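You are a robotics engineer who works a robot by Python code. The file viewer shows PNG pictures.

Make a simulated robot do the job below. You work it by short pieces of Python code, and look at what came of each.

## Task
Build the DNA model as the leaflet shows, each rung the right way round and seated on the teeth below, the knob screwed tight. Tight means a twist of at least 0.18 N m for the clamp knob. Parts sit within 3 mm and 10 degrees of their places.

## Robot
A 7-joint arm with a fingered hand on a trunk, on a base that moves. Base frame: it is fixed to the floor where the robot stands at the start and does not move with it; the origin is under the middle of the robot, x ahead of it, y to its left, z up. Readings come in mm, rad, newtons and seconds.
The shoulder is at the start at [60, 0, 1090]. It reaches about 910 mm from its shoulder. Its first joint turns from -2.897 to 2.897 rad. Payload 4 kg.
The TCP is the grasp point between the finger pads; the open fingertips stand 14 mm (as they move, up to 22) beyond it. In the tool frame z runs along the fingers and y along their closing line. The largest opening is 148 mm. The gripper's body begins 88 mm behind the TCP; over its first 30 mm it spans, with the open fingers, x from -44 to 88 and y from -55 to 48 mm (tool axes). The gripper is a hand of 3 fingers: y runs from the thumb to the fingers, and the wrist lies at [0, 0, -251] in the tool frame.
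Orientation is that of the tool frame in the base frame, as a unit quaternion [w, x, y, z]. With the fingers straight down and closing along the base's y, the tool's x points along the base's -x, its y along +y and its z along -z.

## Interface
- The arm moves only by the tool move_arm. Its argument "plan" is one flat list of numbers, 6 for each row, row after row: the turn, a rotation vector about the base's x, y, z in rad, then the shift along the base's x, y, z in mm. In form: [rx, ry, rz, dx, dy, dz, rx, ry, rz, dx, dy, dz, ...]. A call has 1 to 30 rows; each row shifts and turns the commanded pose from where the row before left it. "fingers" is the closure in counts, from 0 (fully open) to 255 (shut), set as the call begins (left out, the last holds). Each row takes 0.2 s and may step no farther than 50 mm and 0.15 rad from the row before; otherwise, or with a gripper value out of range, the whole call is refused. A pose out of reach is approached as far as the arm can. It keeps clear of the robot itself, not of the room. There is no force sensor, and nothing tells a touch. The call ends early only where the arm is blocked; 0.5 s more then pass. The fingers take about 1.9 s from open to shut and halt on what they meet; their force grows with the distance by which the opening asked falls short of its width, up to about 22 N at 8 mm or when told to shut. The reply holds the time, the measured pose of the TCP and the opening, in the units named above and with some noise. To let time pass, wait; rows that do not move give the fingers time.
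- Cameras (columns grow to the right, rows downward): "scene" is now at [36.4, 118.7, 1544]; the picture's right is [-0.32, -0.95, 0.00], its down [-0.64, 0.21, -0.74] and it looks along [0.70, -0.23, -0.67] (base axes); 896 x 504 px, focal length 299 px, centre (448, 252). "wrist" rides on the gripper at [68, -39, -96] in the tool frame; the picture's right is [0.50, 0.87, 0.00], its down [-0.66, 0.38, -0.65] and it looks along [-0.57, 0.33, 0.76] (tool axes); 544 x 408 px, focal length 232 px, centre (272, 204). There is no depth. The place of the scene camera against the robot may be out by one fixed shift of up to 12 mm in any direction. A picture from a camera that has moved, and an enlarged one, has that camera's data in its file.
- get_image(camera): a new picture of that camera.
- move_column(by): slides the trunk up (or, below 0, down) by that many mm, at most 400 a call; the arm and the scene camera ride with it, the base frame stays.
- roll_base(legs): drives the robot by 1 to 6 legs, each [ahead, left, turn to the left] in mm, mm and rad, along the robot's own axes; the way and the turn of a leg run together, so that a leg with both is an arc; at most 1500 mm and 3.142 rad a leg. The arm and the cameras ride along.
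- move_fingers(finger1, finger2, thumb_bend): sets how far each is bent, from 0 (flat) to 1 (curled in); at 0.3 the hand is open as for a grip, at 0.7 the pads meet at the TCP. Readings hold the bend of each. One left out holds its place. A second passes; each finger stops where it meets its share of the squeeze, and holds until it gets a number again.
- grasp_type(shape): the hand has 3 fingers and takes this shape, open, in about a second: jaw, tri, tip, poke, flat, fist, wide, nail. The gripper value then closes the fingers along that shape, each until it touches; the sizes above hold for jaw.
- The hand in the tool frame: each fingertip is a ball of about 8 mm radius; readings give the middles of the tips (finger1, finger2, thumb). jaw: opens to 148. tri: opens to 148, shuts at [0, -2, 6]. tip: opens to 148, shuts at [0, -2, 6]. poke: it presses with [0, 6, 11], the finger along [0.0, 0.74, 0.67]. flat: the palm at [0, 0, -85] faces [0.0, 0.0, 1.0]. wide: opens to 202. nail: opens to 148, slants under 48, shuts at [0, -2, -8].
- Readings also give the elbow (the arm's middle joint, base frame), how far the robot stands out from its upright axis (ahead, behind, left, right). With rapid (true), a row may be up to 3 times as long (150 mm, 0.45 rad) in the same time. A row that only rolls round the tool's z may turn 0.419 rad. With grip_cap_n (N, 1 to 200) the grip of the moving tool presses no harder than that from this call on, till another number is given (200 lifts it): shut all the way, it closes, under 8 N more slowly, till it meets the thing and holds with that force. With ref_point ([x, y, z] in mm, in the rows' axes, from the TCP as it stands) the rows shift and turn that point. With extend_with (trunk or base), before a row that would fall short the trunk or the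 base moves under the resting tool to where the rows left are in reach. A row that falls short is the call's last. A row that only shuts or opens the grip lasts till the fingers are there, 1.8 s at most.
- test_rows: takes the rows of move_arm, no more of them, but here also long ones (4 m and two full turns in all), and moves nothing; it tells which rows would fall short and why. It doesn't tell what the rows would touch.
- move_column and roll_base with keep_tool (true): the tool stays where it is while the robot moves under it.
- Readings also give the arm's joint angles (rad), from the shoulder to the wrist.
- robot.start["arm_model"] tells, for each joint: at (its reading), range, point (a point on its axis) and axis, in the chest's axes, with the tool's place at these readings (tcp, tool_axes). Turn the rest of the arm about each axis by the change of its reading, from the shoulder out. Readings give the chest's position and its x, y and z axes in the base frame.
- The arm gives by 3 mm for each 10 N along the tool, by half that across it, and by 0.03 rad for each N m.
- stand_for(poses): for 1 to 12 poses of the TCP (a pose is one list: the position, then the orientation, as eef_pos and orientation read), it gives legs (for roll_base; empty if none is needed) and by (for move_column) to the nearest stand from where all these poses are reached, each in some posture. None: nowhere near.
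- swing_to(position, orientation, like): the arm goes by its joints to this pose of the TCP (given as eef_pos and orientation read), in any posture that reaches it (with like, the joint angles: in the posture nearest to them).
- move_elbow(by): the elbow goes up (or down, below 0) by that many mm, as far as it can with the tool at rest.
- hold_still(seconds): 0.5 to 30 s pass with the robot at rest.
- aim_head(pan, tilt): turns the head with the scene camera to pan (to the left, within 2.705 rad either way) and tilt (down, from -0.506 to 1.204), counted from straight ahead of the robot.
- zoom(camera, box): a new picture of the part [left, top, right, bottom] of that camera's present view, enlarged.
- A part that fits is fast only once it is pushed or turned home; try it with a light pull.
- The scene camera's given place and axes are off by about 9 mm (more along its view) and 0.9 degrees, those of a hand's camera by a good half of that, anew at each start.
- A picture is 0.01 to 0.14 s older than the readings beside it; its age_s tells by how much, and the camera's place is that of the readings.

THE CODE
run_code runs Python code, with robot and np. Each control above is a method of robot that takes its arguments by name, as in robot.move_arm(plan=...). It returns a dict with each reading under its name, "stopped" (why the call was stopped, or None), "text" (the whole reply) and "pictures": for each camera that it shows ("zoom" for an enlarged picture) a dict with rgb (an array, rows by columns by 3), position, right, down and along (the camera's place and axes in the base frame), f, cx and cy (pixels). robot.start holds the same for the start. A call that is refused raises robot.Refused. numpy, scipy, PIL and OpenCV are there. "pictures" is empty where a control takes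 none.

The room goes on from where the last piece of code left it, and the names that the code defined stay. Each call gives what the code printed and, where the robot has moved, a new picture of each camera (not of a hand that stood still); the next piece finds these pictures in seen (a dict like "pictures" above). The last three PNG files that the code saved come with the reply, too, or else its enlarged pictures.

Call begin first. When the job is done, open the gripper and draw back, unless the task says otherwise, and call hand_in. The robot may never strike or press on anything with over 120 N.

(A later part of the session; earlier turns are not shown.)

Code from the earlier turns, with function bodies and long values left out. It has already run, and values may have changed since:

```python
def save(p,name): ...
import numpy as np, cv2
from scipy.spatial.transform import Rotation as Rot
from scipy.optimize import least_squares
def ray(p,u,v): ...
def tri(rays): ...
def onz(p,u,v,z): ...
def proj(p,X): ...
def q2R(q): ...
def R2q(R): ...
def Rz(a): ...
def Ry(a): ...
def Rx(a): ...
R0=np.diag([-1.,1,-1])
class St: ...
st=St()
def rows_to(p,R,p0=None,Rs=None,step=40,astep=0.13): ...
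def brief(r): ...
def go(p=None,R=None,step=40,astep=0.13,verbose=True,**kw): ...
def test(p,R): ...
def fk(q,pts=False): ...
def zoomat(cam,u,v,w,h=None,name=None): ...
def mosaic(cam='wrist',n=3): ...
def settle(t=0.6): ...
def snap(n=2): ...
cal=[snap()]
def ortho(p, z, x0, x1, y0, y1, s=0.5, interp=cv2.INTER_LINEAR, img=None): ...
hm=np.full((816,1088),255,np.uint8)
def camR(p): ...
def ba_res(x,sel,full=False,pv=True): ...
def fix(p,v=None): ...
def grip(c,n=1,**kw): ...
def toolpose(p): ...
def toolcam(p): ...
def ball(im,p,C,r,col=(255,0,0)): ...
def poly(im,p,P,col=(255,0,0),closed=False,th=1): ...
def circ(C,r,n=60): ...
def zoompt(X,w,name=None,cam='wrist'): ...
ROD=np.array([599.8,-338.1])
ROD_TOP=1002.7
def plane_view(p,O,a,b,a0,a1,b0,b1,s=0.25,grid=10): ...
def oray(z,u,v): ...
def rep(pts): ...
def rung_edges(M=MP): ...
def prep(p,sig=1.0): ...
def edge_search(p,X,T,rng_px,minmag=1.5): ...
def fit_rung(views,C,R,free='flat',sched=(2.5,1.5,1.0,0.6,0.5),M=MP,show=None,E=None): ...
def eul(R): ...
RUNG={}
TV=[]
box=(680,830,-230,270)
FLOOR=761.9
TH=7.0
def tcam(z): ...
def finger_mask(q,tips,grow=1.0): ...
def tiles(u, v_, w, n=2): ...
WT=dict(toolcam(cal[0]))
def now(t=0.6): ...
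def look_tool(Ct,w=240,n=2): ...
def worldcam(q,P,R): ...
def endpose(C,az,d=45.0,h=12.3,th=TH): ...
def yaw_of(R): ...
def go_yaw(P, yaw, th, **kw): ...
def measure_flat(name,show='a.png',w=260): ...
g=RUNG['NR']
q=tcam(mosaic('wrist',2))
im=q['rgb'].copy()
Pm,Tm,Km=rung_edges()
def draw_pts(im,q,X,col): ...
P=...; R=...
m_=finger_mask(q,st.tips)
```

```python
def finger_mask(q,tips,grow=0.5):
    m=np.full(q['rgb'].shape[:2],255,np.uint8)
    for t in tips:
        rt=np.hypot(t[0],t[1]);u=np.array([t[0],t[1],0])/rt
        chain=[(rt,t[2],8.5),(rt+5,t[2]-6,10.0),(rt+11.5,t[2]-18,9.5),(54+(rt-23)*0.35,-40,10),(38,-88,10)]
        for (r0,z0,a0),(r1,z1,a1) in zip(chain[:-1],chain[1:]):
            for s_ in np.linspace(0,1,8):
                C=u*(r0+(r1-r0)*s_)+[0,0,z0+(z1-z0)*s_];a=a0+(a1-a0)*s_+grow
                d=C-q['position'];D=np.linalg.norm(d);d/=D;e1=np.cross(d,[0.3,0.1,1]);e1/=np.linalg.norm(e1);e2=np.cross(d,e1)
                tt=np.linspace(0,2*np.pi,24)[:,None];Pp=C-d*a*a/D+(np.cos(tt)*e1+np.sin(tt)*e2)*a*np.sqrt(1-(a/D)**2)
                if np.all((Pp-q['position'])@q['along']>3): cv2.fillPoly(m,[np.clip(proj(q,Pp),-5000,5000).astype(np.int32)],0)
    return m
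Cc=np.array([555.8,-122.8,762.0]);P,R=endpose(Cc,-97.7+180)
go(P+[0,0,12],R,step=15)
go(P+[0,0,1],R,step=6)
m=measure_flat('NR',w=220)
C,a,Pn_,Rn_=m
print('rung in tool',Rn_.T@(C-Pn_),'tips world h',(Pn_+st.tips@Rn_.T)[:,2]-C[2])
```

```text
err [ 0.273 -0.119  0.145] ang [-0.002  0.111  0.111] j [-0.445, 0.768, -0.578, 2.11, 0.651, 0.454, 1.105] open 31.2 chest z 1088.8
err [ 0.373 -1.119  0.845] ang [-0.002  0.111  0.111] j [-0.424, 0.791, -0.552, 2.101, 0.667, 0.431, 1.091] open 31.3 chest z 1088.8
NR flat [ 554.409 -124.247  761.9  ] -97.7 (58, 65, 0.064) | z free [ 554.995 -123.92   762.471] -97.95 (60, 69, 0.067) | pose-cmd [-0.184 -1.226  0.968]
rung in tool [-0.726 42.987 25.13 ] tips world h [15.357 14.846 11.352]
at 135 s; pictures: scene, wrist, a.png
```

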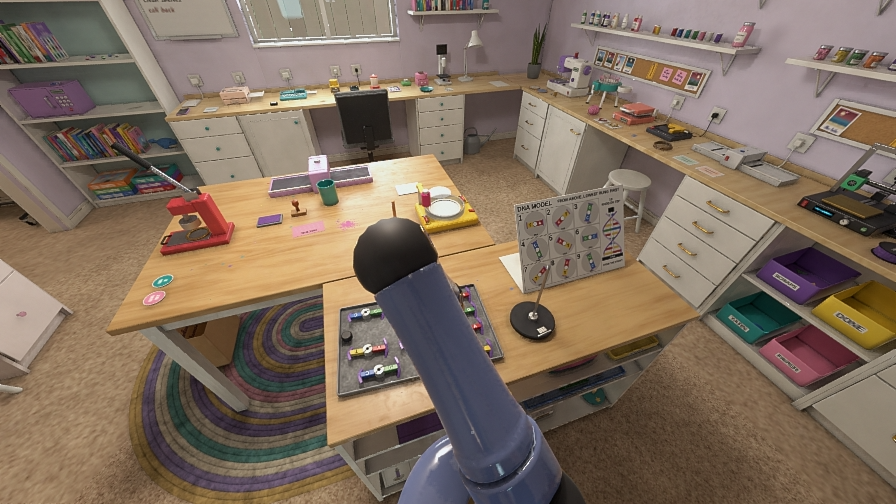

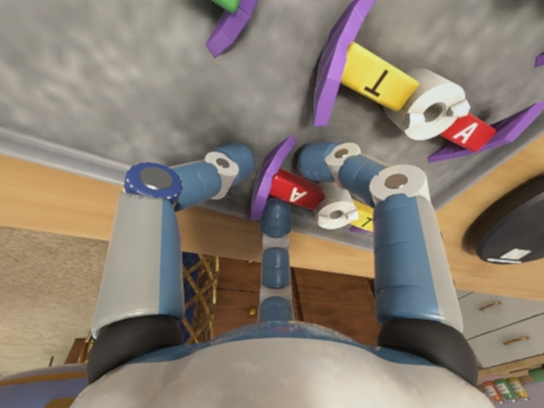

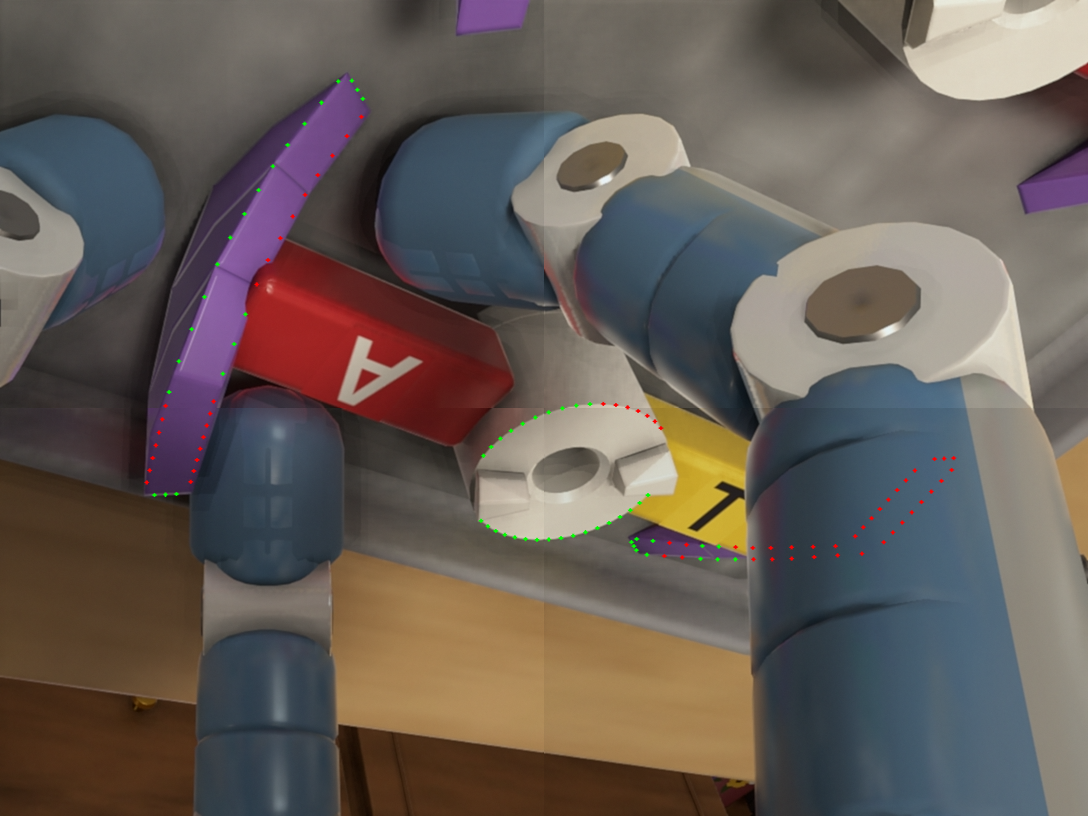

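```python
def inhand(Ct,Rt,show='a.png',w=220,verbose=True,sched=(3,2,1.5,1,0.6,0.5,0.4)):
    P,R=now();q=look_tool(Ct+Rt@[0,0,11],w)
    C,Rr,qual=fit_rung([q],Ct,Rt,'full',sched=sched,show=show)
    up=R@Rr[:,2]
    if verbose: print('in tool',C,'axis',Rr[:,2],'dir',Rr[:,0],qual,'| world',P+R@C,'tilt',np.degrees(up[:2]),'yaw',eul(R@Rr)[0].round(2),'| pose-cmd',P-st.p,'tips',st.tips.round(1).tolist())
    st.q=q;return C,Rr
Ct=Rn_.T@(C-Pn_);Rt=Rn_.T@Rz(a)
go(st.p+[-0.6,0,-1.7])
Ct,Rt=inhand(Ct,Rt,show=None)
r=grip(255,grip_cap_n=6);print(r['text'])
Ct,Rt=inhand(Ct,Rt,show='a.png')
```

```text
err [ 2.473 -0.319  1.445] ang [ 0.211 -0.133  0.124] j [-0.421, 0.791, -0.546, 2.103, 0.672, 0.428, 1.087] open 31.2 chest z 1088.9
in tool [-0.306 43.792 24.219] axis [-0.003  0.123 -0.992] dir [-0.007  0.992  0.123] (66, 69, 0.051) | world [ 556.119 -122.766  761.907] tilt [-0.341 -0.298] yaw -98.01 | pose-cmd [1.183 0.596 1.285] tips [[19.8, 10.5, 5.7], [-20.0, 11.1, 6.3], [-0.9, -22.7, 5.5]]
t: 137.6
eef_pos: [562.9, -78.5, 780.7]
orientation: [0.06, 0.996, -0.066, -0.004]
opening: 16.2
shape: jaw
bend: [0.67, 0.67, 0.65]
fingertips: [[13.9, 6.9, 5.3], [-12.9, 6.8, 5.1], [-0.4, -15.0, 4.7]]
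joint angles: [-0.419, 0.792, -0.545, 2.105, 0.672, 0.426, 1.086]
elbow: [427.5, 58.3, 1302.5]
joints allow a turn about the tool's z of: [2.269, -5.76]
trunk travel left (down, up): [-525.0, 65.0]
robot x, y, heading: [121.7, -30.7, -0.004]
stands out: [542.0, 323.0, 316.0, 294.0]
chest position: [121.0, -30.2, 1088.7]
chest axes: [[1.0, -0.0002, -0.0001], [0.0002, 1.0, -0.0001], [0.0001, 0.0001, 1.0]]
head pan, tilt: [-0.323, 0.74]
in tool [ 0.293 44.044 23.474] axis [-0.01   0.122 -0.992] dir [-0.011  0.992  0.122] (53, 57, 0.032) | world [ 555.939 -125.44   762.376] tilt [-0.514 -0.008] yaw -98.2 | pose-cmd [ 0.478 -1.775  0.81 ] tips [[13.9, 6.9, 5.3], [-12.9, 6.8, 5.1], [-0.4, -15.0, 4.7]]
at 138 s; pictures: scene, wrist, a.png
```

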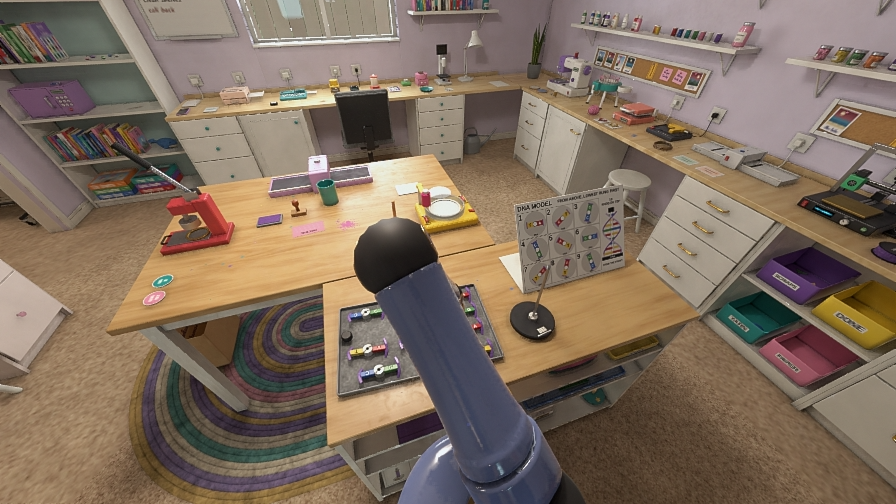

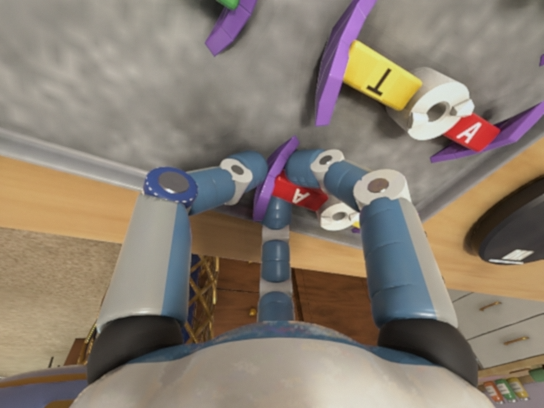

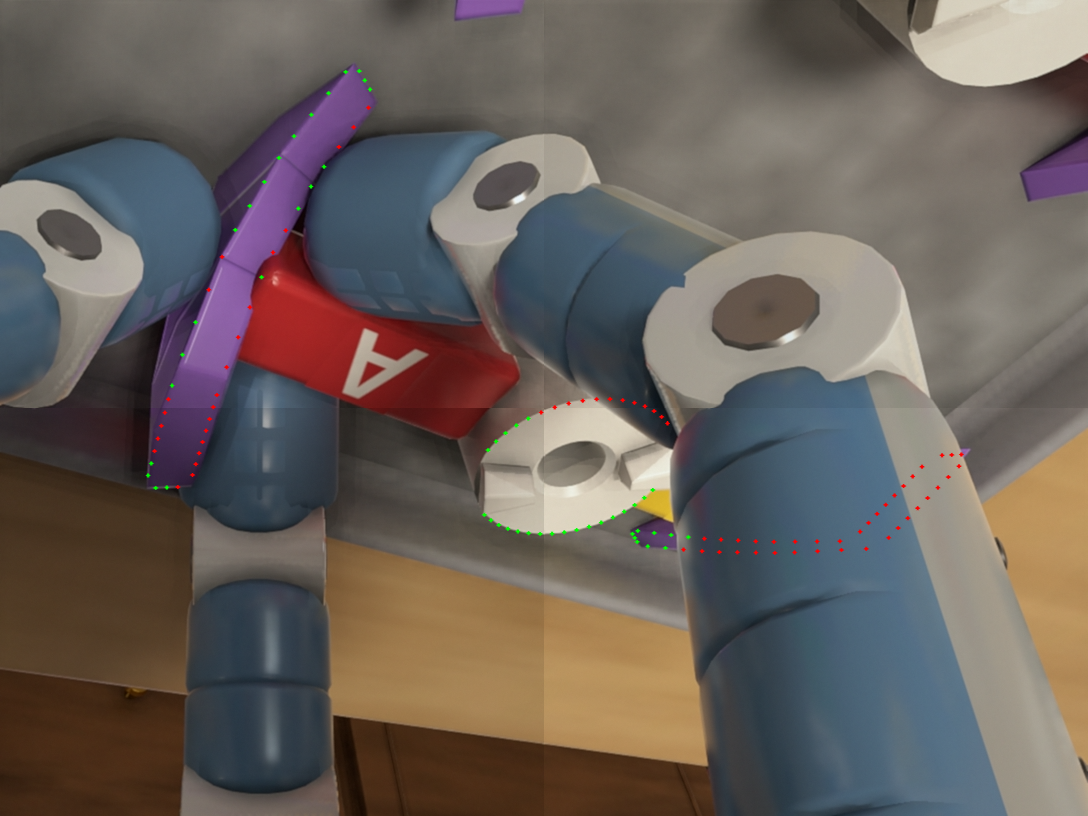

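```python
go(st.p+[0,0,30],step=8)
Ct,Rt=inhand(Ct,Rt,show=None)
robot.hold_still(seconds=8)
Ct,Rt=inhand(Ct,Rt,show='a.png')
```

```text
err [0.773 1.181 0.245] ang [ 0.104 -0.011  0.118] j [-0.48, 0.728, -0.62, 2.119, 0.62, 0.49, 1.127] open 16.0 chest z 1088.8
in tool [ 0.65  43.695 24.056] axis [-0.006  0.139 -0.99 ] dir [-0.008  0.99   0.139] (51, 54, 0.021) | world [ 556.991 -123.582  790.031] tilt [-0.519 -0.996] yaw -98.05 | pose-cmd [ 1.121 -0.147 -0.905] tips [[13.9, 6.9, 5.3], [-12.9, 6.8, 5.1], [-0.4, -15.0, 4.7]]
in tool [ 0.585 43.797 24.482] axis [-0.006  0.15  -0.989] dir [-0.008  0.989  0.15 ] (51, 53, 0.022) | world [ 556.904 -123.721  789.518] tilt [-0.565 -1.634] yaw -98.06 | pose-cmd [ 1.119 -0.143 -1.004] tips [[13.9, 6.9, 5.3], [-12.9, 8.0, 4.3], [-0.1, -14.1, 5.4]]
at 149 s; pictures: scene, wrist, a.png
```

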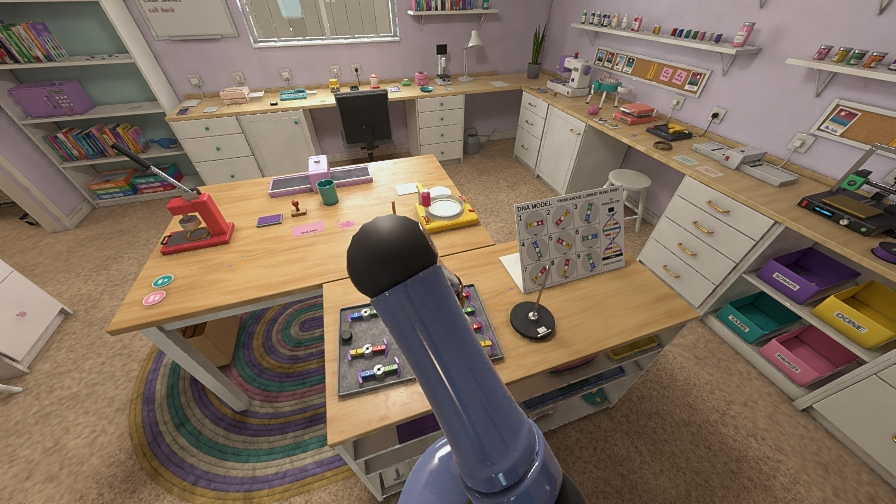

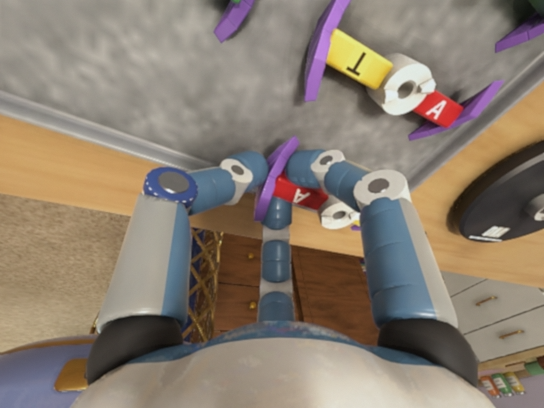

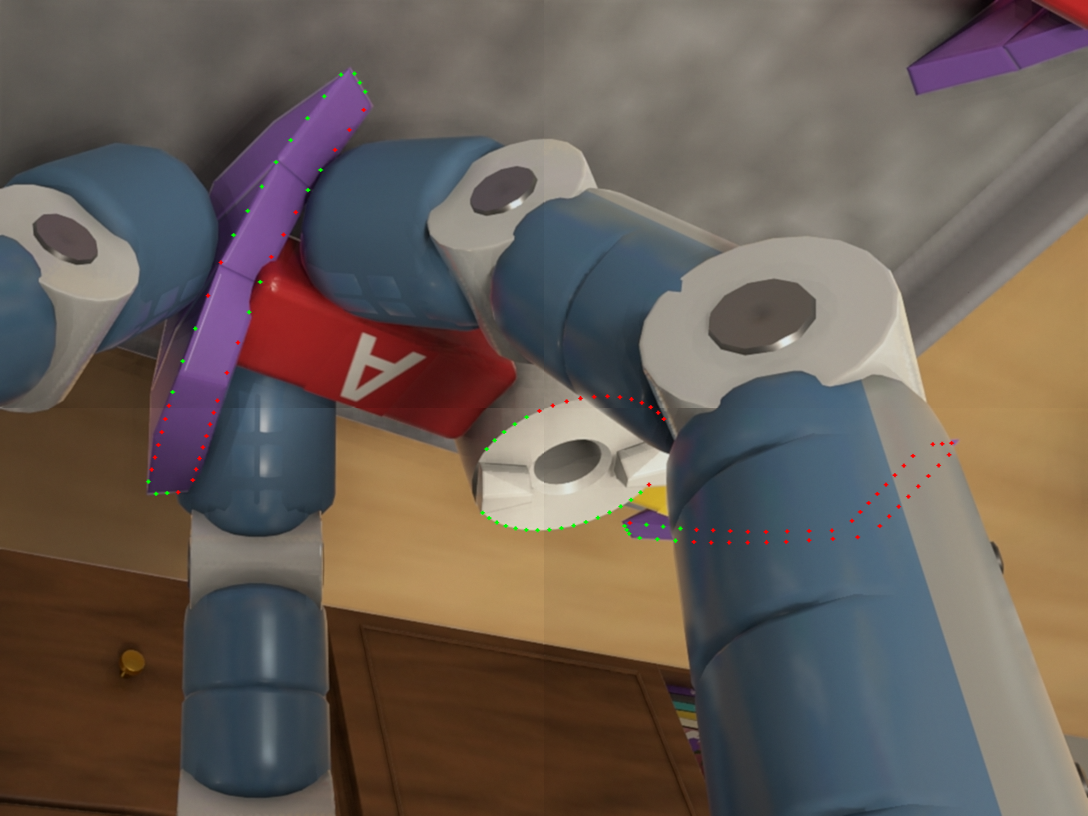

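```python
def tool_for(Cw,ang):
    R=Rz(ang)@Rt.T; return np.array(Cw,float)-R@Ct,R
go(st.p+[0,0,150],grip_cap_n=9)
P,R=tool_for([ROD[0],ROD[1],ROD_TOP+45],96.3);print(P,yaw_of(R))
go_yaw([560,-150,1050],yaw_of(R),8.5)
print(test(P,R))
go(P,R,step=30)
Ct,Rt=inhand(Ct,Rt,show=None)
q=tcam(mosaic('wrist',2));im=q['rgb'].copy()
draw_pts(im,q,[st.R.T@(np.r_[ROD,ROD_TOP]-st.p)],(255,0,0));save({'rgb':im},'a.png')
```

```text
err [ 1.573 -0.819  0.345] ang [ 0.211 -0.133  0.124] j [-0.756, 0.421, -0.956, 2.054, 0.295, 0.852, 1.351] open 16.3 chest z 1088.7
[ 605.82  -384.683 1065.355] 6.8207740664634
err [0.936 1.841 0.022] ang [ 0.092 -0.18   0.284] j [-0.379, 0.136, -0.658, 2.114, 0.175, 0.78, -0.382] open 16.3 chest z 1088.8
err [ 0.9  1.2 -0.2] ang [ 0.245 -0.152  0.067] j [-0.056, 0.248, -0.518, 1.817, 0.269, 1.201, -2.253] open 16.2 chest z 1089.0
every row is in reach
fingertips at the last pose, as now bent (base frame): [[595.0, -378.0, 1061.0], [620.0, -375.0, 1061.0], [609.0, -397.0, 1058.0]]
err [-0.12  -1.017  0.545] ang [0.1   0.166 0.003] j [0.508, 0.794, -0.513, 0.93, 0.44, 1.621, -2.604] open 16.2 chest z 1089.7
in tool [ 0.313 45.121 24.02 ] axis [-0.012  0.133 -0.991] dir [-0.006  0.991  0.133] (49, 56, 0.055) | world [ 599.647 -338.249 1047.1  ] tilt [ 0.617 -0.941] yaw 96.4 | pose-cmd [-0.263 -1.425 -1.299] tips [[11.5, 7.2, 5.1], [-11.9, 6.8, 4.7], [-0.1, -14.1, 5.4]]
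at 159 s; pictures: scene, wrist, a.png
```

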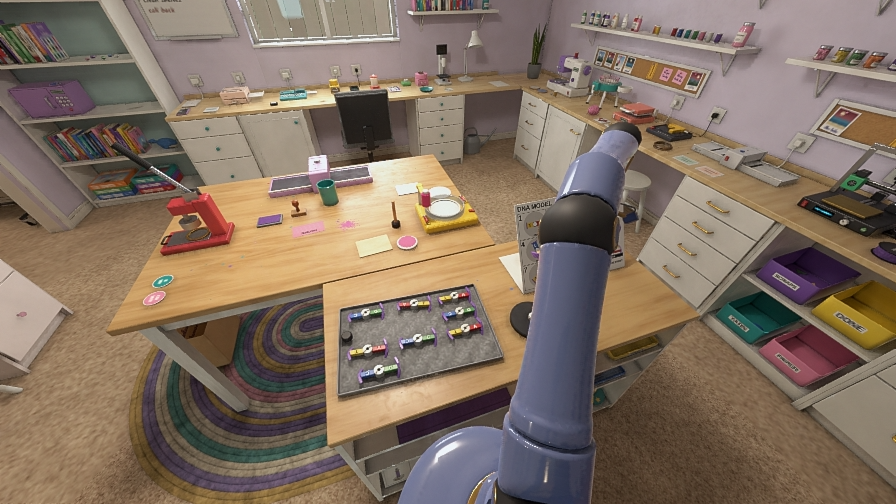

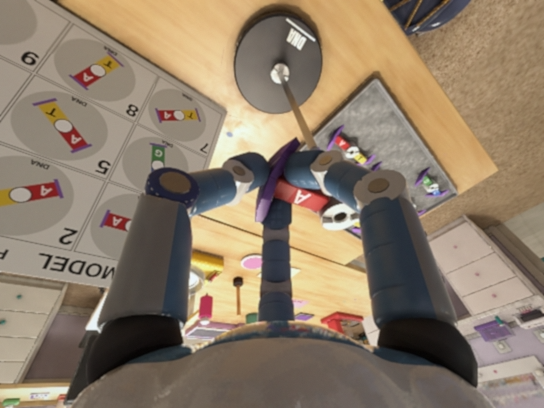

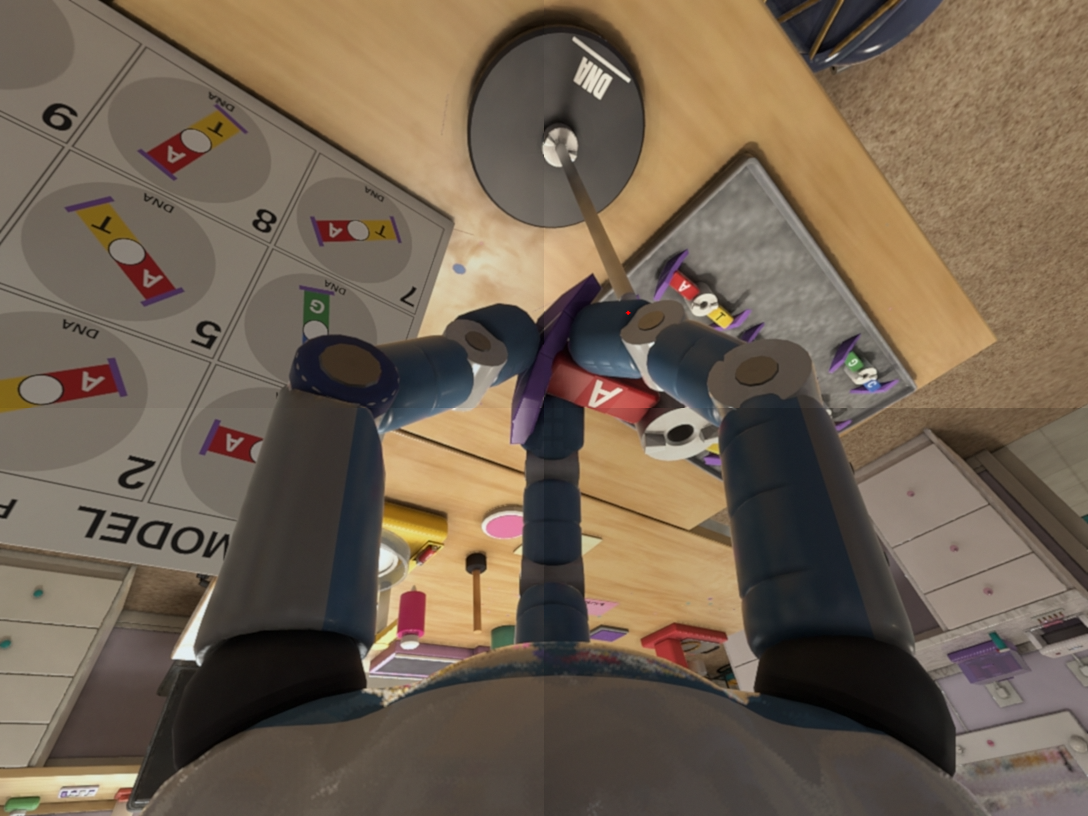

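```python
def tip_view(w=70):
    settle(0.5);X=st.R.T@(np.r_[ROD,ROD_TOP]-st.p);uv=proj(WT,X)
    z=zoomat('wrist',uv[0],uv[1],w);q=tcam(z);return worldcam(q,st.p.copy(),st.R.copy()),fix(z)
Pb=st.p.copy();va=(st.R@WT['along']);va[2]=0;va/=np.linalg.norm(va);vr=np.array([va[1],-va[0],0])
TVs=[]
for off in [va*25+[0,0,-15],-va*75+[0,0,-15],va*25+vr*-60+[0,0,-15]]:
    print(test(Pb+off,st.R)[:22]);go(Pb+off,step=25);TVs.append(tip_view())
ims=[]
for a_,b_ in TVs:
    im=a_['rgb'].copy();draw_pts(im,a_,[np.r_[ROD,ROD_TOP]],(255,0,0));ims.append(im)
save({'rgb':np.hstack(ims)},'a.png')
```

```text
every row is in reach

err [ 1.501  1.116 -1.255] ang [0.1   0.166 0.003] j [0.461, 0.801, -0.503, 0.965, 0.442, 1.574, -2.566] open 16.0 chest z 1089.7
every row is in reach

err [ 0.819  0.082 -1.055] ang [ 0.106  0.051 -0.006] j [0.618, 0.796, -0.532, 0.981, 0.438, 1.585, -2.749] open 15.7 chest z 1089.4
every row is in reach

err [ 2.04  -0.075 -3.255] ang [-0.008  0.045 -0.006] j [0.339, 0.595, -0.545, 1.337, 0.391, 1.417, -2.595] open 15.7 chest z 1089.0
at 164 s; pictures: scene, wrist, a.png
```

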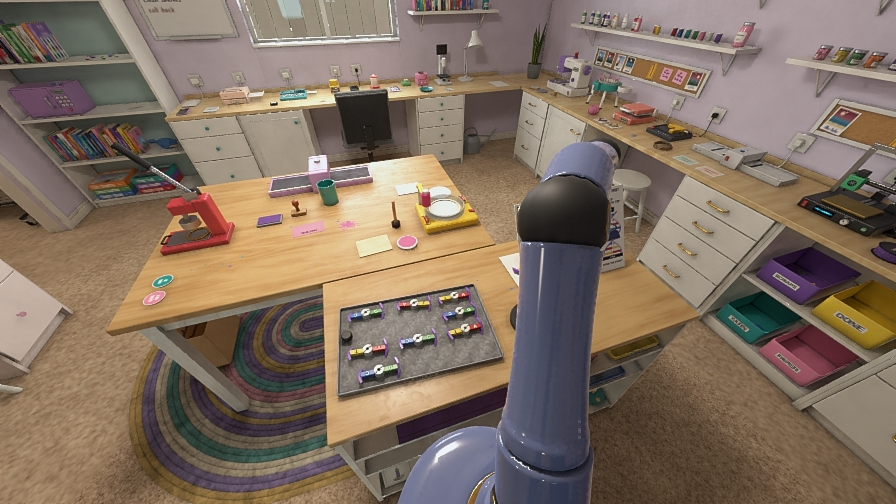

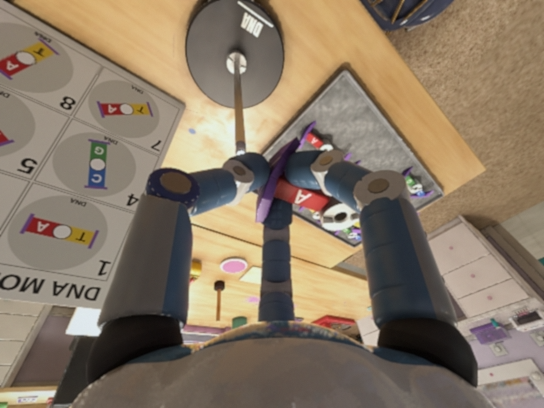

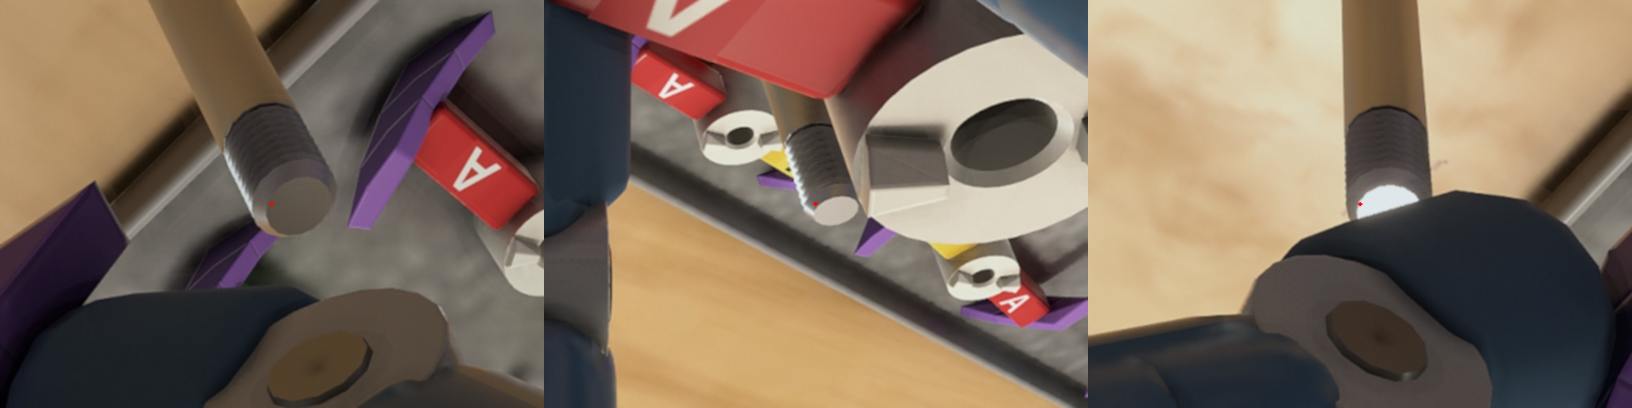

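```python
pts=[(298.5,206),(835-544,210),(1388-1088,211)]
print('cmd',tri([ray(a_,*pt) for (a_,b_),pt in zip(TVs,pts)]))
print('read',tri([ray(b_,*pt) for (a_,b_),pt in zip(TVs,pts)]))
for (a_,b_),pt in zip(TVs,pts): print(onz(a_,*pt,1003.5),onz(b_,*pt,1002.7),b_['position']-a_['position'],np.degrees(Rot.from_matrix(camR(b_)@camR(a_).T).as_rotvec()))
```

```text
cmd (array([ 598.423, -336.195, 1003.809]), [0.28, 0.14, 0.2])
read (array([ 598.844, -338.429, 1003.873]), [0.45, 1.1, 0.76])
[ 598.378 -336.314 1003.5  ] [ 598.88  -337.244 1002.7  ] [ 1.187 -0.472 -1.723] [ 0.077  0.207 -0.042]
[ 598.826 -335.696 1003.5  ] [ 600.841 -337.387 1002.7  ] [ 2.281 -0.992 -1.119] [-0.032  0.022 -0.048]
[ 598.622 -335.868 1003.5  ] [ 598.651 -337.912 1002.7  ] [ 2.026 -1.056 -3.42 ] [0.016 0.172 0.016]
at 164 s; pictures: none, as the robot has not moved
```

```python
TIP=np.array([598.4,-336.2,1003.8])
P,R=tool_for(TIP+[0,0,25],96.3);go(P,R,step=25)
Ct,Rt=inhand(Ct,Rt,show='a.png')
P,R=tool_for(TIP+[0,0,4],96.3);go(P,R,step=8)
Ct,Rt=inhand(Ct,Rt,show='b.png')
print(st.p+st.R@Ct-TIP,np.degrees((st.R@Rt)[:2,2]))
```

```text
err [-0.338  0.084 -2.902] ang [0.226 0.15  0.099] j [0.487, 0.773, -0.51, 1.03, 0.429, 1.531, -2.621] open 15.7 chest z 1089.0
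in tool [ 0.108 45.364 23.989] axis [ 0.006  0.133 -0.991] dir [-0.009  0.991  0.133] (49, 55, 0.057) | world [ 597.85  -336.9   1025.776] tilt [-0.906 -0.313] yaw 96.33 | pose-cmd [-0.493 -0.986 -3.239] tips [[11.5, 7.2, 5.1], [-11.9, 6.8, 4.7], [0.0, -13.4, 4.9]]
err [ 1.649 -2.623 -3.056] ang [ 0.107 -0.236 -0.05 ] j [0.48, 0.789, -0.504, 1.065, 0.424, 1.484, -2.625] open 15.7 chest z 1089.0
in tool [ 0.385 45.022 23.693] axis [-0.005  0.137 -0.991] dir [-0.008  0.991  0.137] (50, 54, 0.061) | world [ 599.127 -338.419 1005.651] tilt [0.349 0.283] yaw 96.32 | pose-cmd [ 0.835 -1.82  -2.383] tips [[11.5, 7.2, 5.1], [-11.9, 6.8, 4.7], [-0.2, -14.6, 5.3]]
[-0.228 -0.408  4.25 ] [0.613 0.298]
at 167 s; pictures: scene, wrist, a.png, b.png
```

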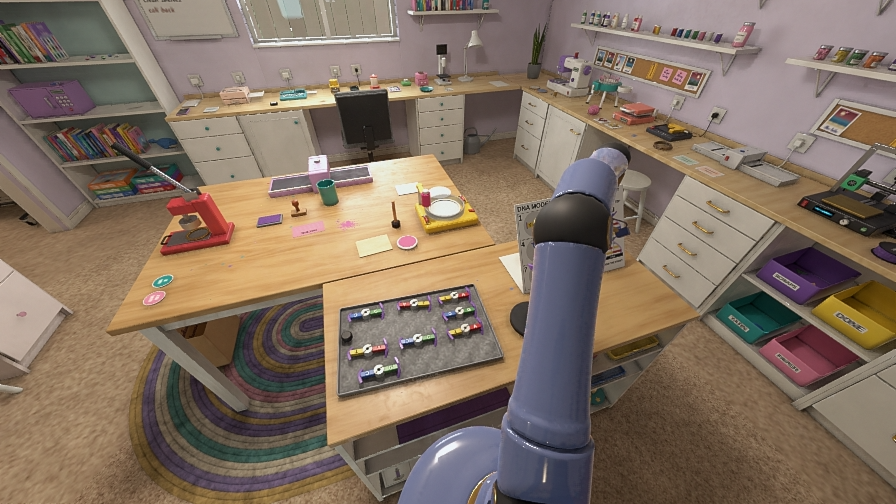

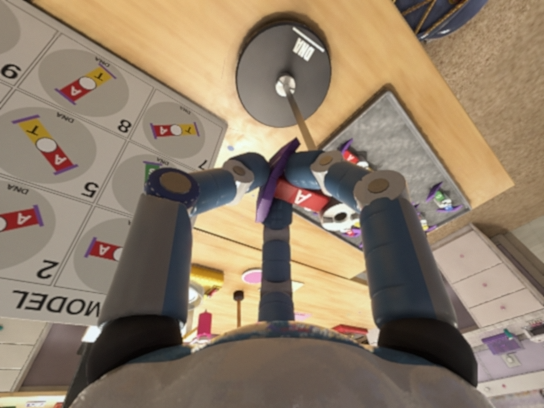

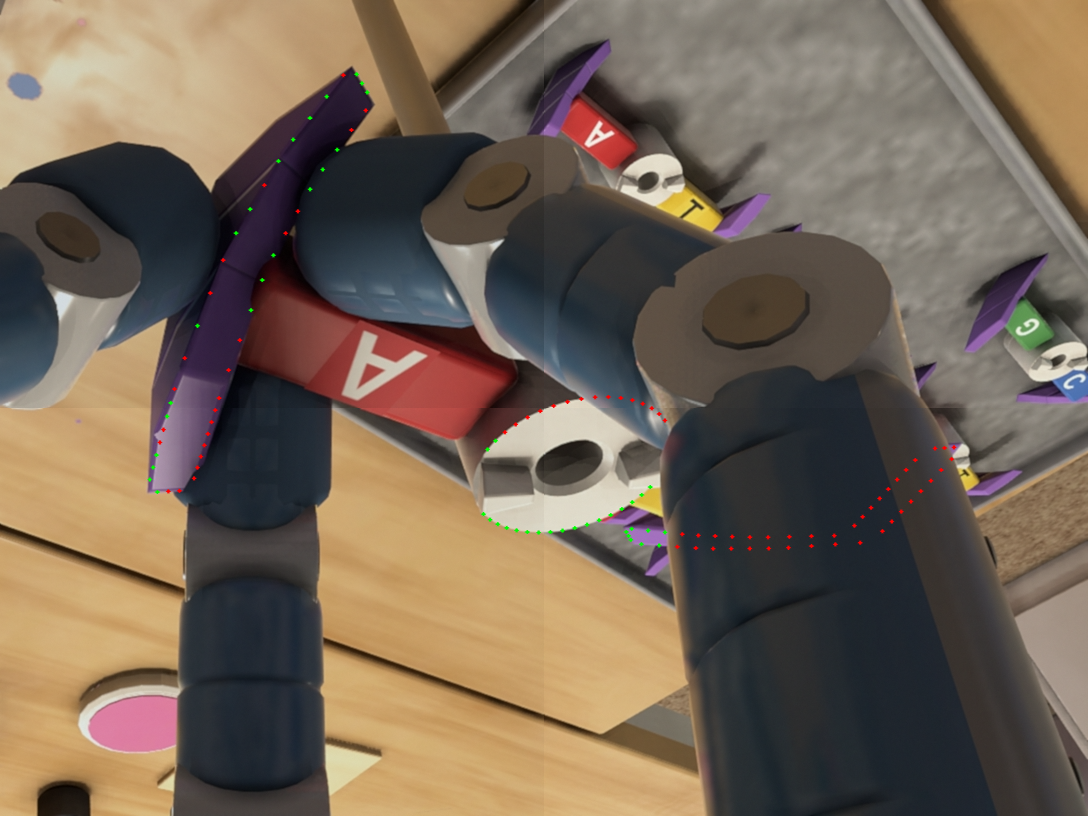

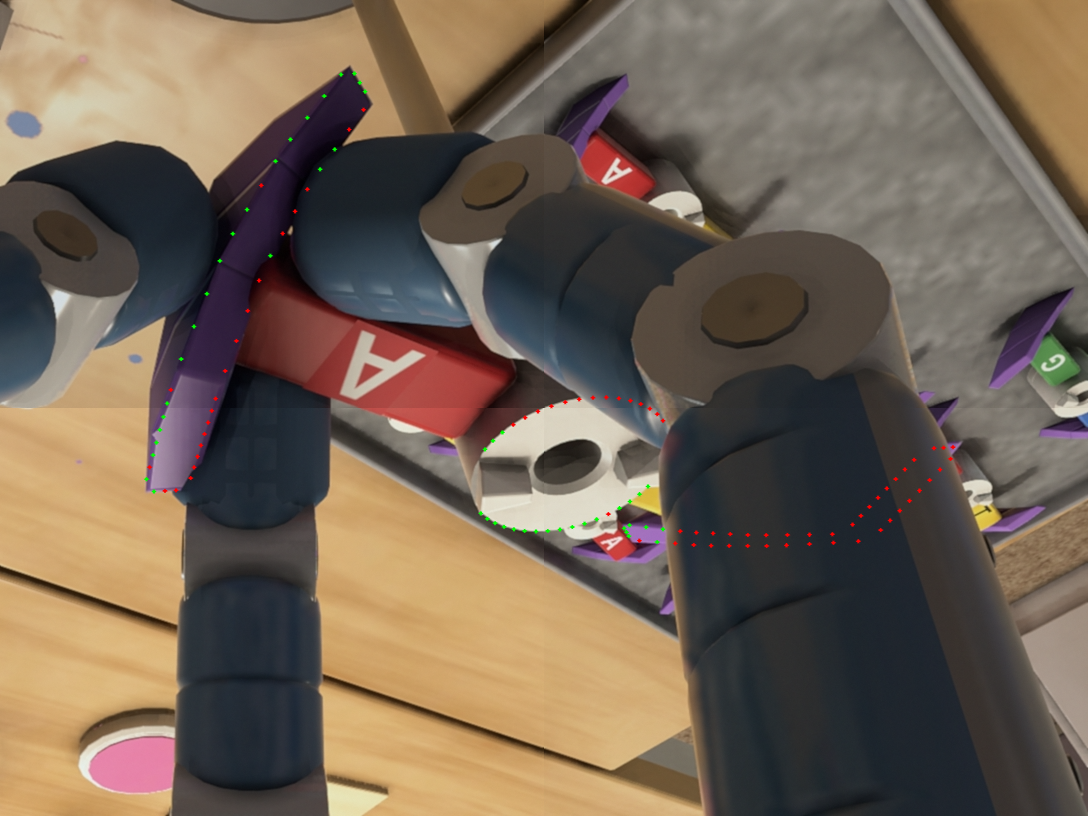

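```python
def inhand_q(Ct,Rt,show=None):
    q=look_tool(Ct+Rt@[0,0,11],220)
    C,Rr,qual=fit_rung([q],Ct,Rt,'full',sched=(2,1.2,0.8,0.5,0.4),show=show);st.q=q
    return C,Rr,qual
def lower(z_list,ang,xy,lim=2.0,step=6,show='a.png'):
    # lower the rung's bottom to each z; watch the rung in the fingers
    for z in z_list:
        P,R=tool_for([xy[0],xy[1],z],ang);r=go(P,R,step=step,verbose=False);now(0.5)
        C,Rr,qual=inhand_q(Ct,Rt,show=show)
        dr=np.degrees(Rot.from_matrix(Rr@Rt.T).as_rotvec())
        print('z',round(z,1),'shift',C-Ct,'rot',dr,qual,'pose-cmd',st.P-st.p)
        if np.linalg.norm(dr)>lim or np.linalg.norm(C-Ct)>2.0 or r['stopped']: print('halt');return False
    return True
Ct=np.array([0.25,45.2,23.85])
lower(TIP[2]+np.array([1,-1,-3,-5,-8,-12,-18,-26]),96.3,TIP[:2],step=3)
```

```text
z 1004.8 shift [ 0.123 -0.143 -0.095] rot [0.05  0.158 0.018] (49, 57, 0.066) pose-cmd [ 1.247 -0.8   -1.824]
z 1002.8 shift [ 0.724  0.047 -0.346] rot [-0.531  0.421 -0.708] (50, 57, 0.069) pose-cmd [ 2.467 -0.586 -1.549]
z 1000.8 shift [ 0.703  0.141 -0.606] rot [-0.821  0.413 -0.678] (49, 55, 0.068) pose-cmd [ 2.28  -0.079 -1.171]
z 998.8 shift [ 0.621  0.507 -1.359] rot [-1.974  0.354 -0.666] (45, 53, 0.067) pose-cmd [ 2.461 -0.794 -2.093]
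halt
at 172 s; pictures: scene, wrist, a.png
```

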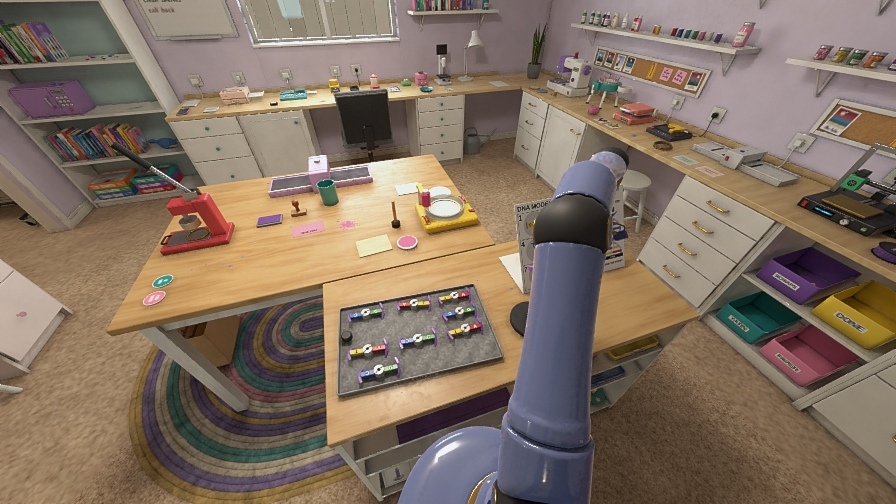

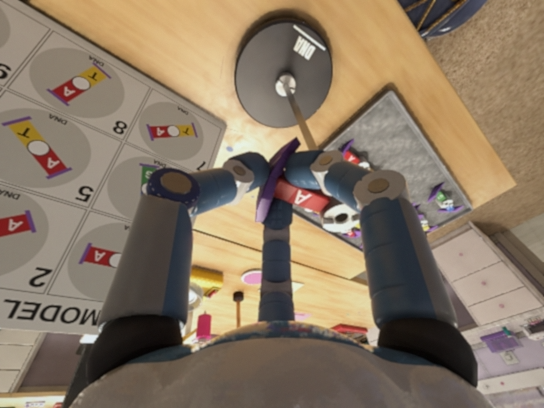

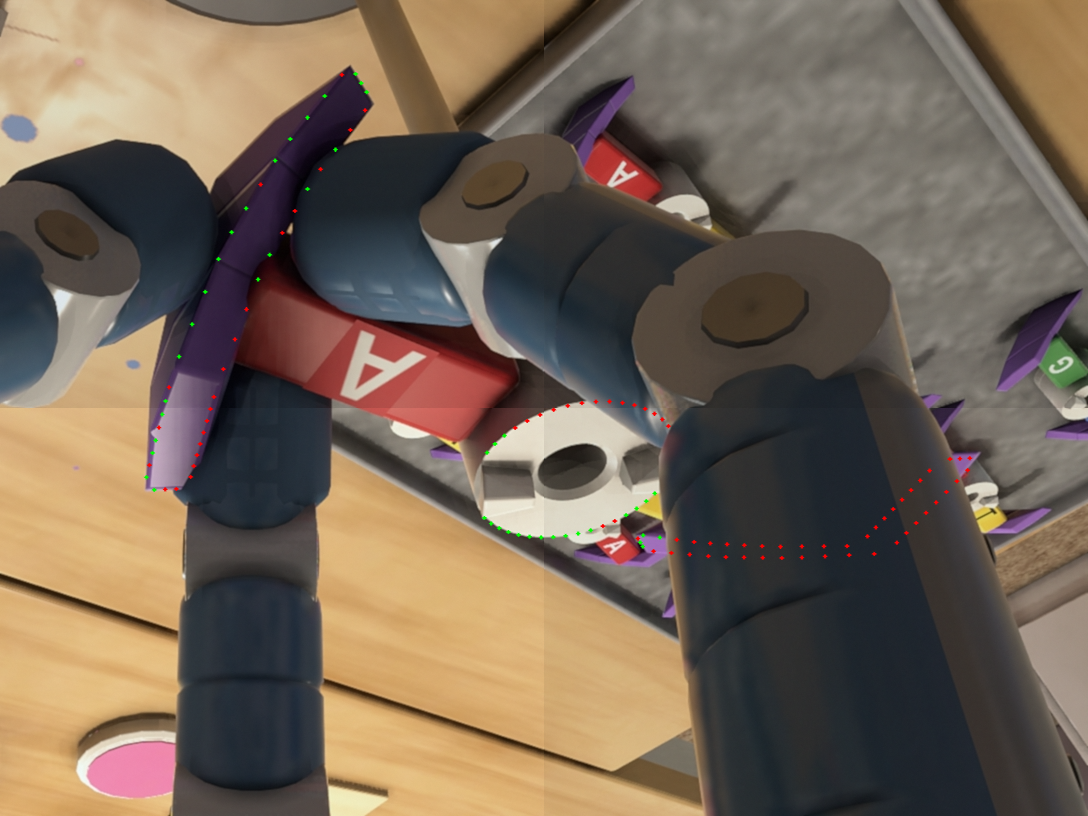

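```python
def foot_view(zf=786.0,w=60,name=None):
    X=st.R.T@(np.r_[TIP[:2],zf]-st.p);uv=proj(WT,X);z=zoomat('wrist',uv[0],uv[1],w);wq=worldcam(tcam(z),st.p.copy(),st.R.copy())
    if name:
        im=wq['rgb'].copy();poly(im,wq,circ(np.r_[TIP[:2],zf],13));poly(im,wq,[np.r_[TIP[:2],zf],np.r_[TIP[:2],zf+150]]);save({'rgb':im},name)
    return wq
def fit_circle(wq,C,r,free=(0,1),sched=(3,2,1,0.6),skip=None):
    a=np.radians(np.arange(0,360,5.));C=np.array(C,float)
    if skip is not None: a=a[abs(((np.degrees(a)-skip+90)%180)-90)>27]
    Pm=np.c_[np.cos(a),np.sin(a),0*a]*r;T=np.c_[-np.sin(a),np.cos(a),0*a];free=list(free)
    for mm in sched:
        sc=wq['f']/((C-wq['position'])@wq['along']);q,n,ok=edge_search(wq,C+Pm,T,max(2,mm*sc))
        def res(x):
            c=C.copy();c[free]+=x;return (((proj(wq,c+Pm)-q)*n).sum(1)/sc)[ok]
        sol=least_squares(res,np.zeros(len(free)),loss='cauchy',f_scale=max(0.1,mm/5));e=res(sol.x);C[free]+=sol.x
    return C,(int((abs(e)<0.25).sum()),len(e))
wq=foot_view(name='b.png');print(fit_circle(wq,np.r_[TIP[:2],786],13,skip=96))
xy=TIP[:2]+st.R[:2,0]*1.0;print(xy)
lower([998.8],96.3,xy)
```

```text
(array([ 597.692, -336.975,  786.   ]), (46, 46))
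[ 597.407 -336.318]
z 998.8 shift [ 2.48  -1.186 -3.933] rot [-0.567  3.389 -0.564] (38, 49, 0.058) pose-cmd [ 2.395 -0.236 -1.258]
halt
at 173 s; pictures: scene, wrist, b.png, a.png
```

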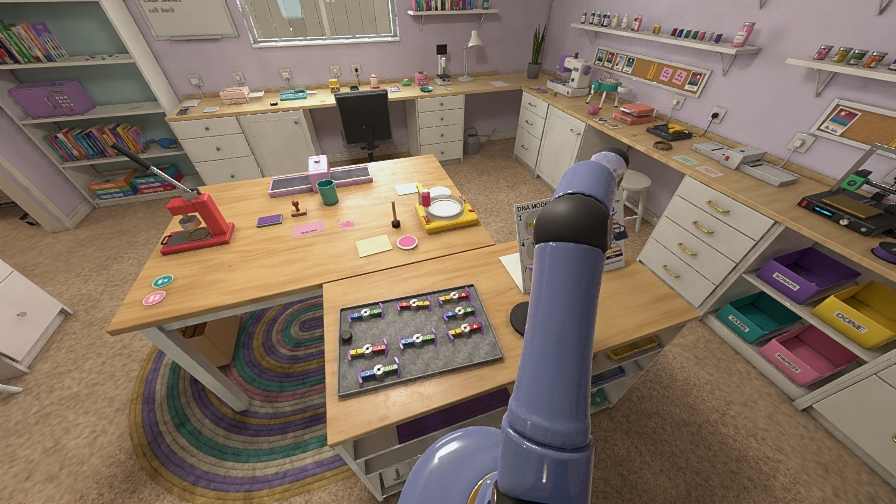

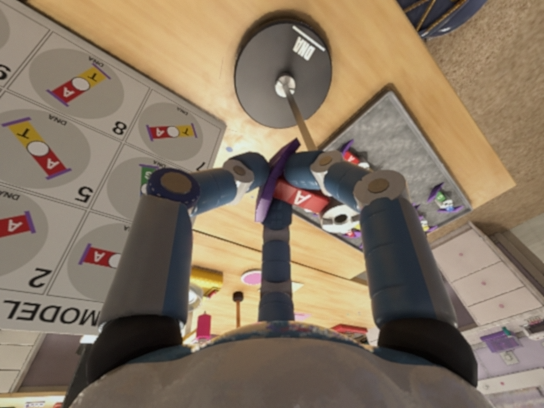

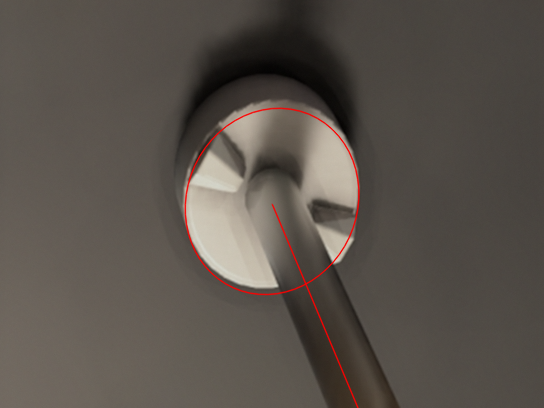

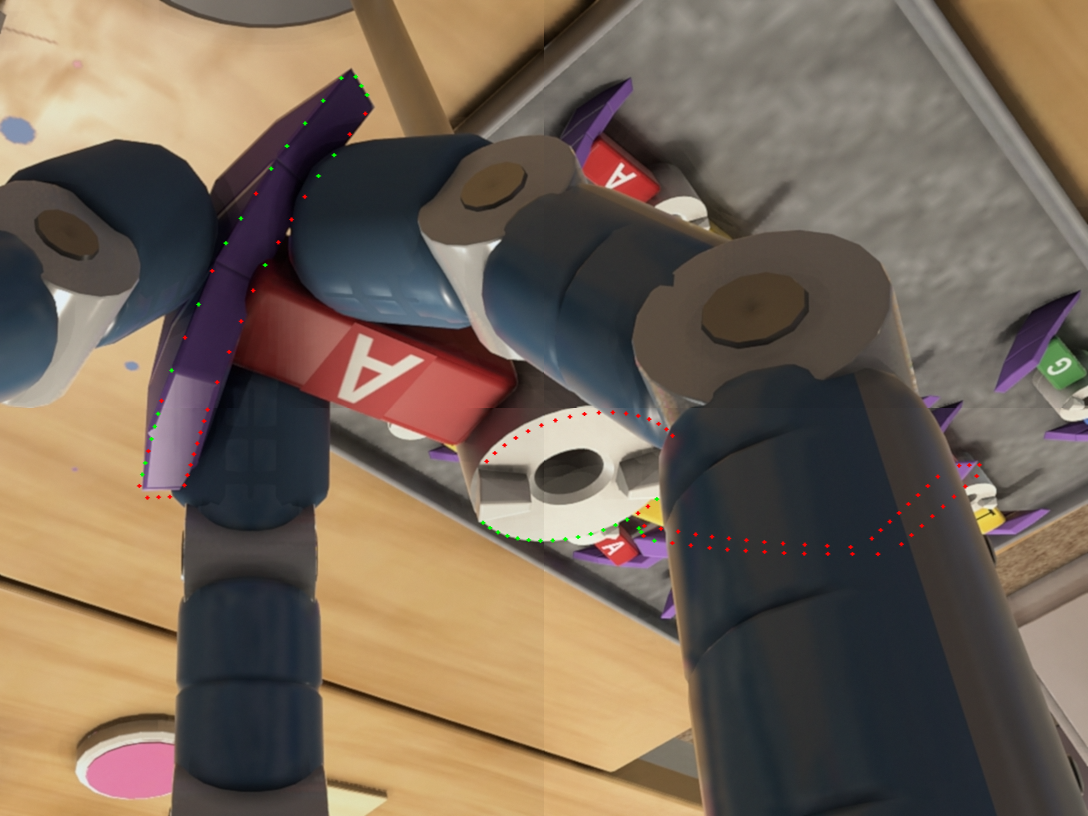

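```python
def edges2():
    P,T,K=rung_edges()
    a=np.radians(np.arange(0,360,15.));a=a[abs(((np.degrees(a)-36+90)%180)-90)>25]
    P=np.r_[P,np.c_[np.cos(a)*5.35,np.sin(a)*5.35,0*a+22]];T=np.r_[T,np.c_[-np.sin(a),np.cos(a),0*a]];K=np.r_[K,0*a+4]
    return P,T,K
E2=edges2()
def fit_multi(q,C0,R0_,show=None,n=8,E=E2):
    rng=np.random.default_rng(0);best=None
    for i in range(n):
        dR=Rot.from_rotvec(np.radians(rng.normal(0,1.2,3))*(i>0)).as_matrix();piv=np.array([0,5,6.])
        C=piv+dR@(C0-piv)+rng.normal(0,0.3,3)*(i>0)
        C,R,qual=fit_rung([q],C,dR@R0_,'full',sched=(1.5,1.0,0.6,0.4,0.35),E=E)
        sc=qual[0]-qual[2]*100
        if best is None or sc>best[0]: best=(sc,C,R,qual)
    return fit_rung([q],best[1],best[2],'full',sched=(0.35,0.35),show=show,E=E)
def inhand_q(Ct,Rt,show=None):
    q=look_tool(Ct+Rt@[0,0,11],220);q['mask']=finger_mask(q,st.tips,grow=-1.0);st.q=q
    C,R,qual=fit_multi(q,*(st.track if getattr(st,'track',None) else (Ct,Rt)),show=show);st.track=(C,R);return C,R,qual
st.track=(Ct+[0.5,0.5,-1.5],Rot.from_rotvec(np.radians([-2,0,0])).as_matrix()@Rt)
C,Rr,qual=inhand_q(Ct,Rt,'a.png');print(C-Ct,np.degrees(Rot.from_matrix(Rr@Rt.T).as_rotvec()),qual)
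```

```text
[ 0.039  0.782 -1.511] [-2.536  0.528 -0.362] (63, 72, 0.043)
at 173 s; pictures: a.png
```

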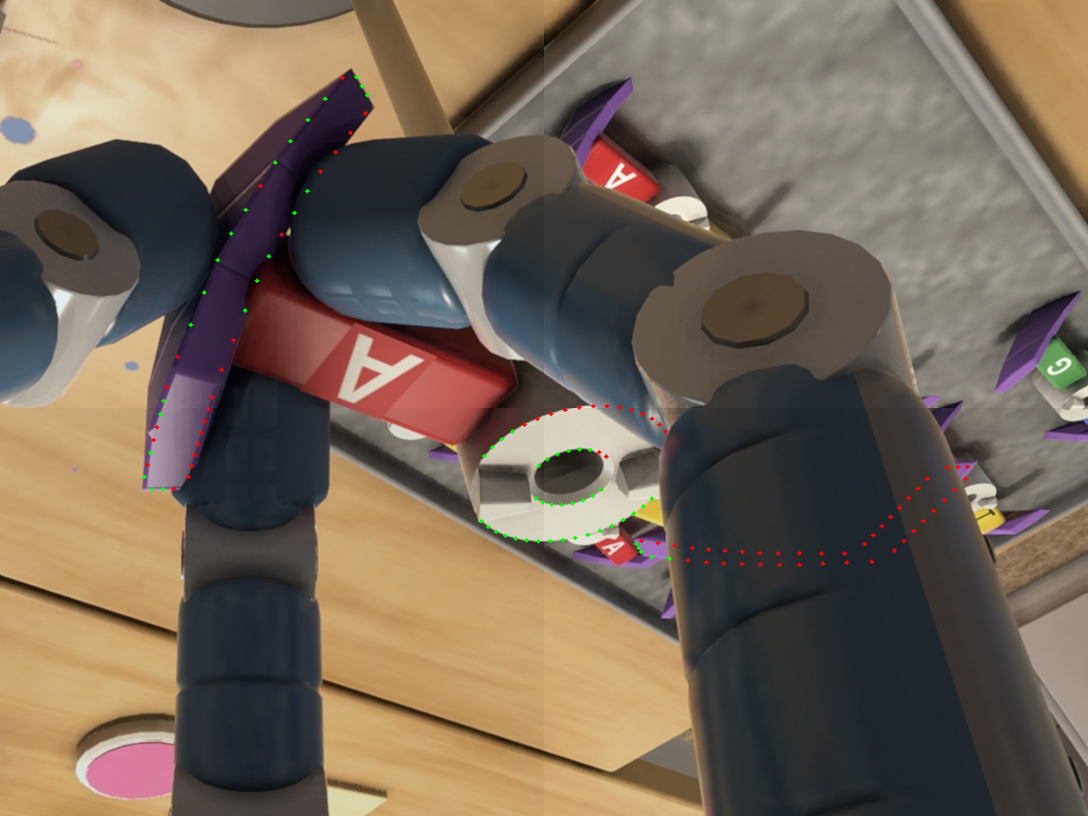

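```python
hubw=st.p+st.R@C;print(hubw)
Ct,Rt=C.copy(),Rr.copy()
xy=hubw[:2].copy()
lower([hubw[2],hubw[2]-1.5,hubw[2]-3,hubw[2]-5,hubw[2]-8],96.3,xy,lim=1.2,step=2)
```

```text
[ 597.293 -335.759 1000.403]
z 1000.4 shift [ 0.019 -0.583  0.543] rot [ 1.359 -0.288  0.286] (70, 76, 0.038) pose-cmd [ 1.524 -1.087 -1.362]
halt
at 174 s; pictures: scene, wrist, a.png
```

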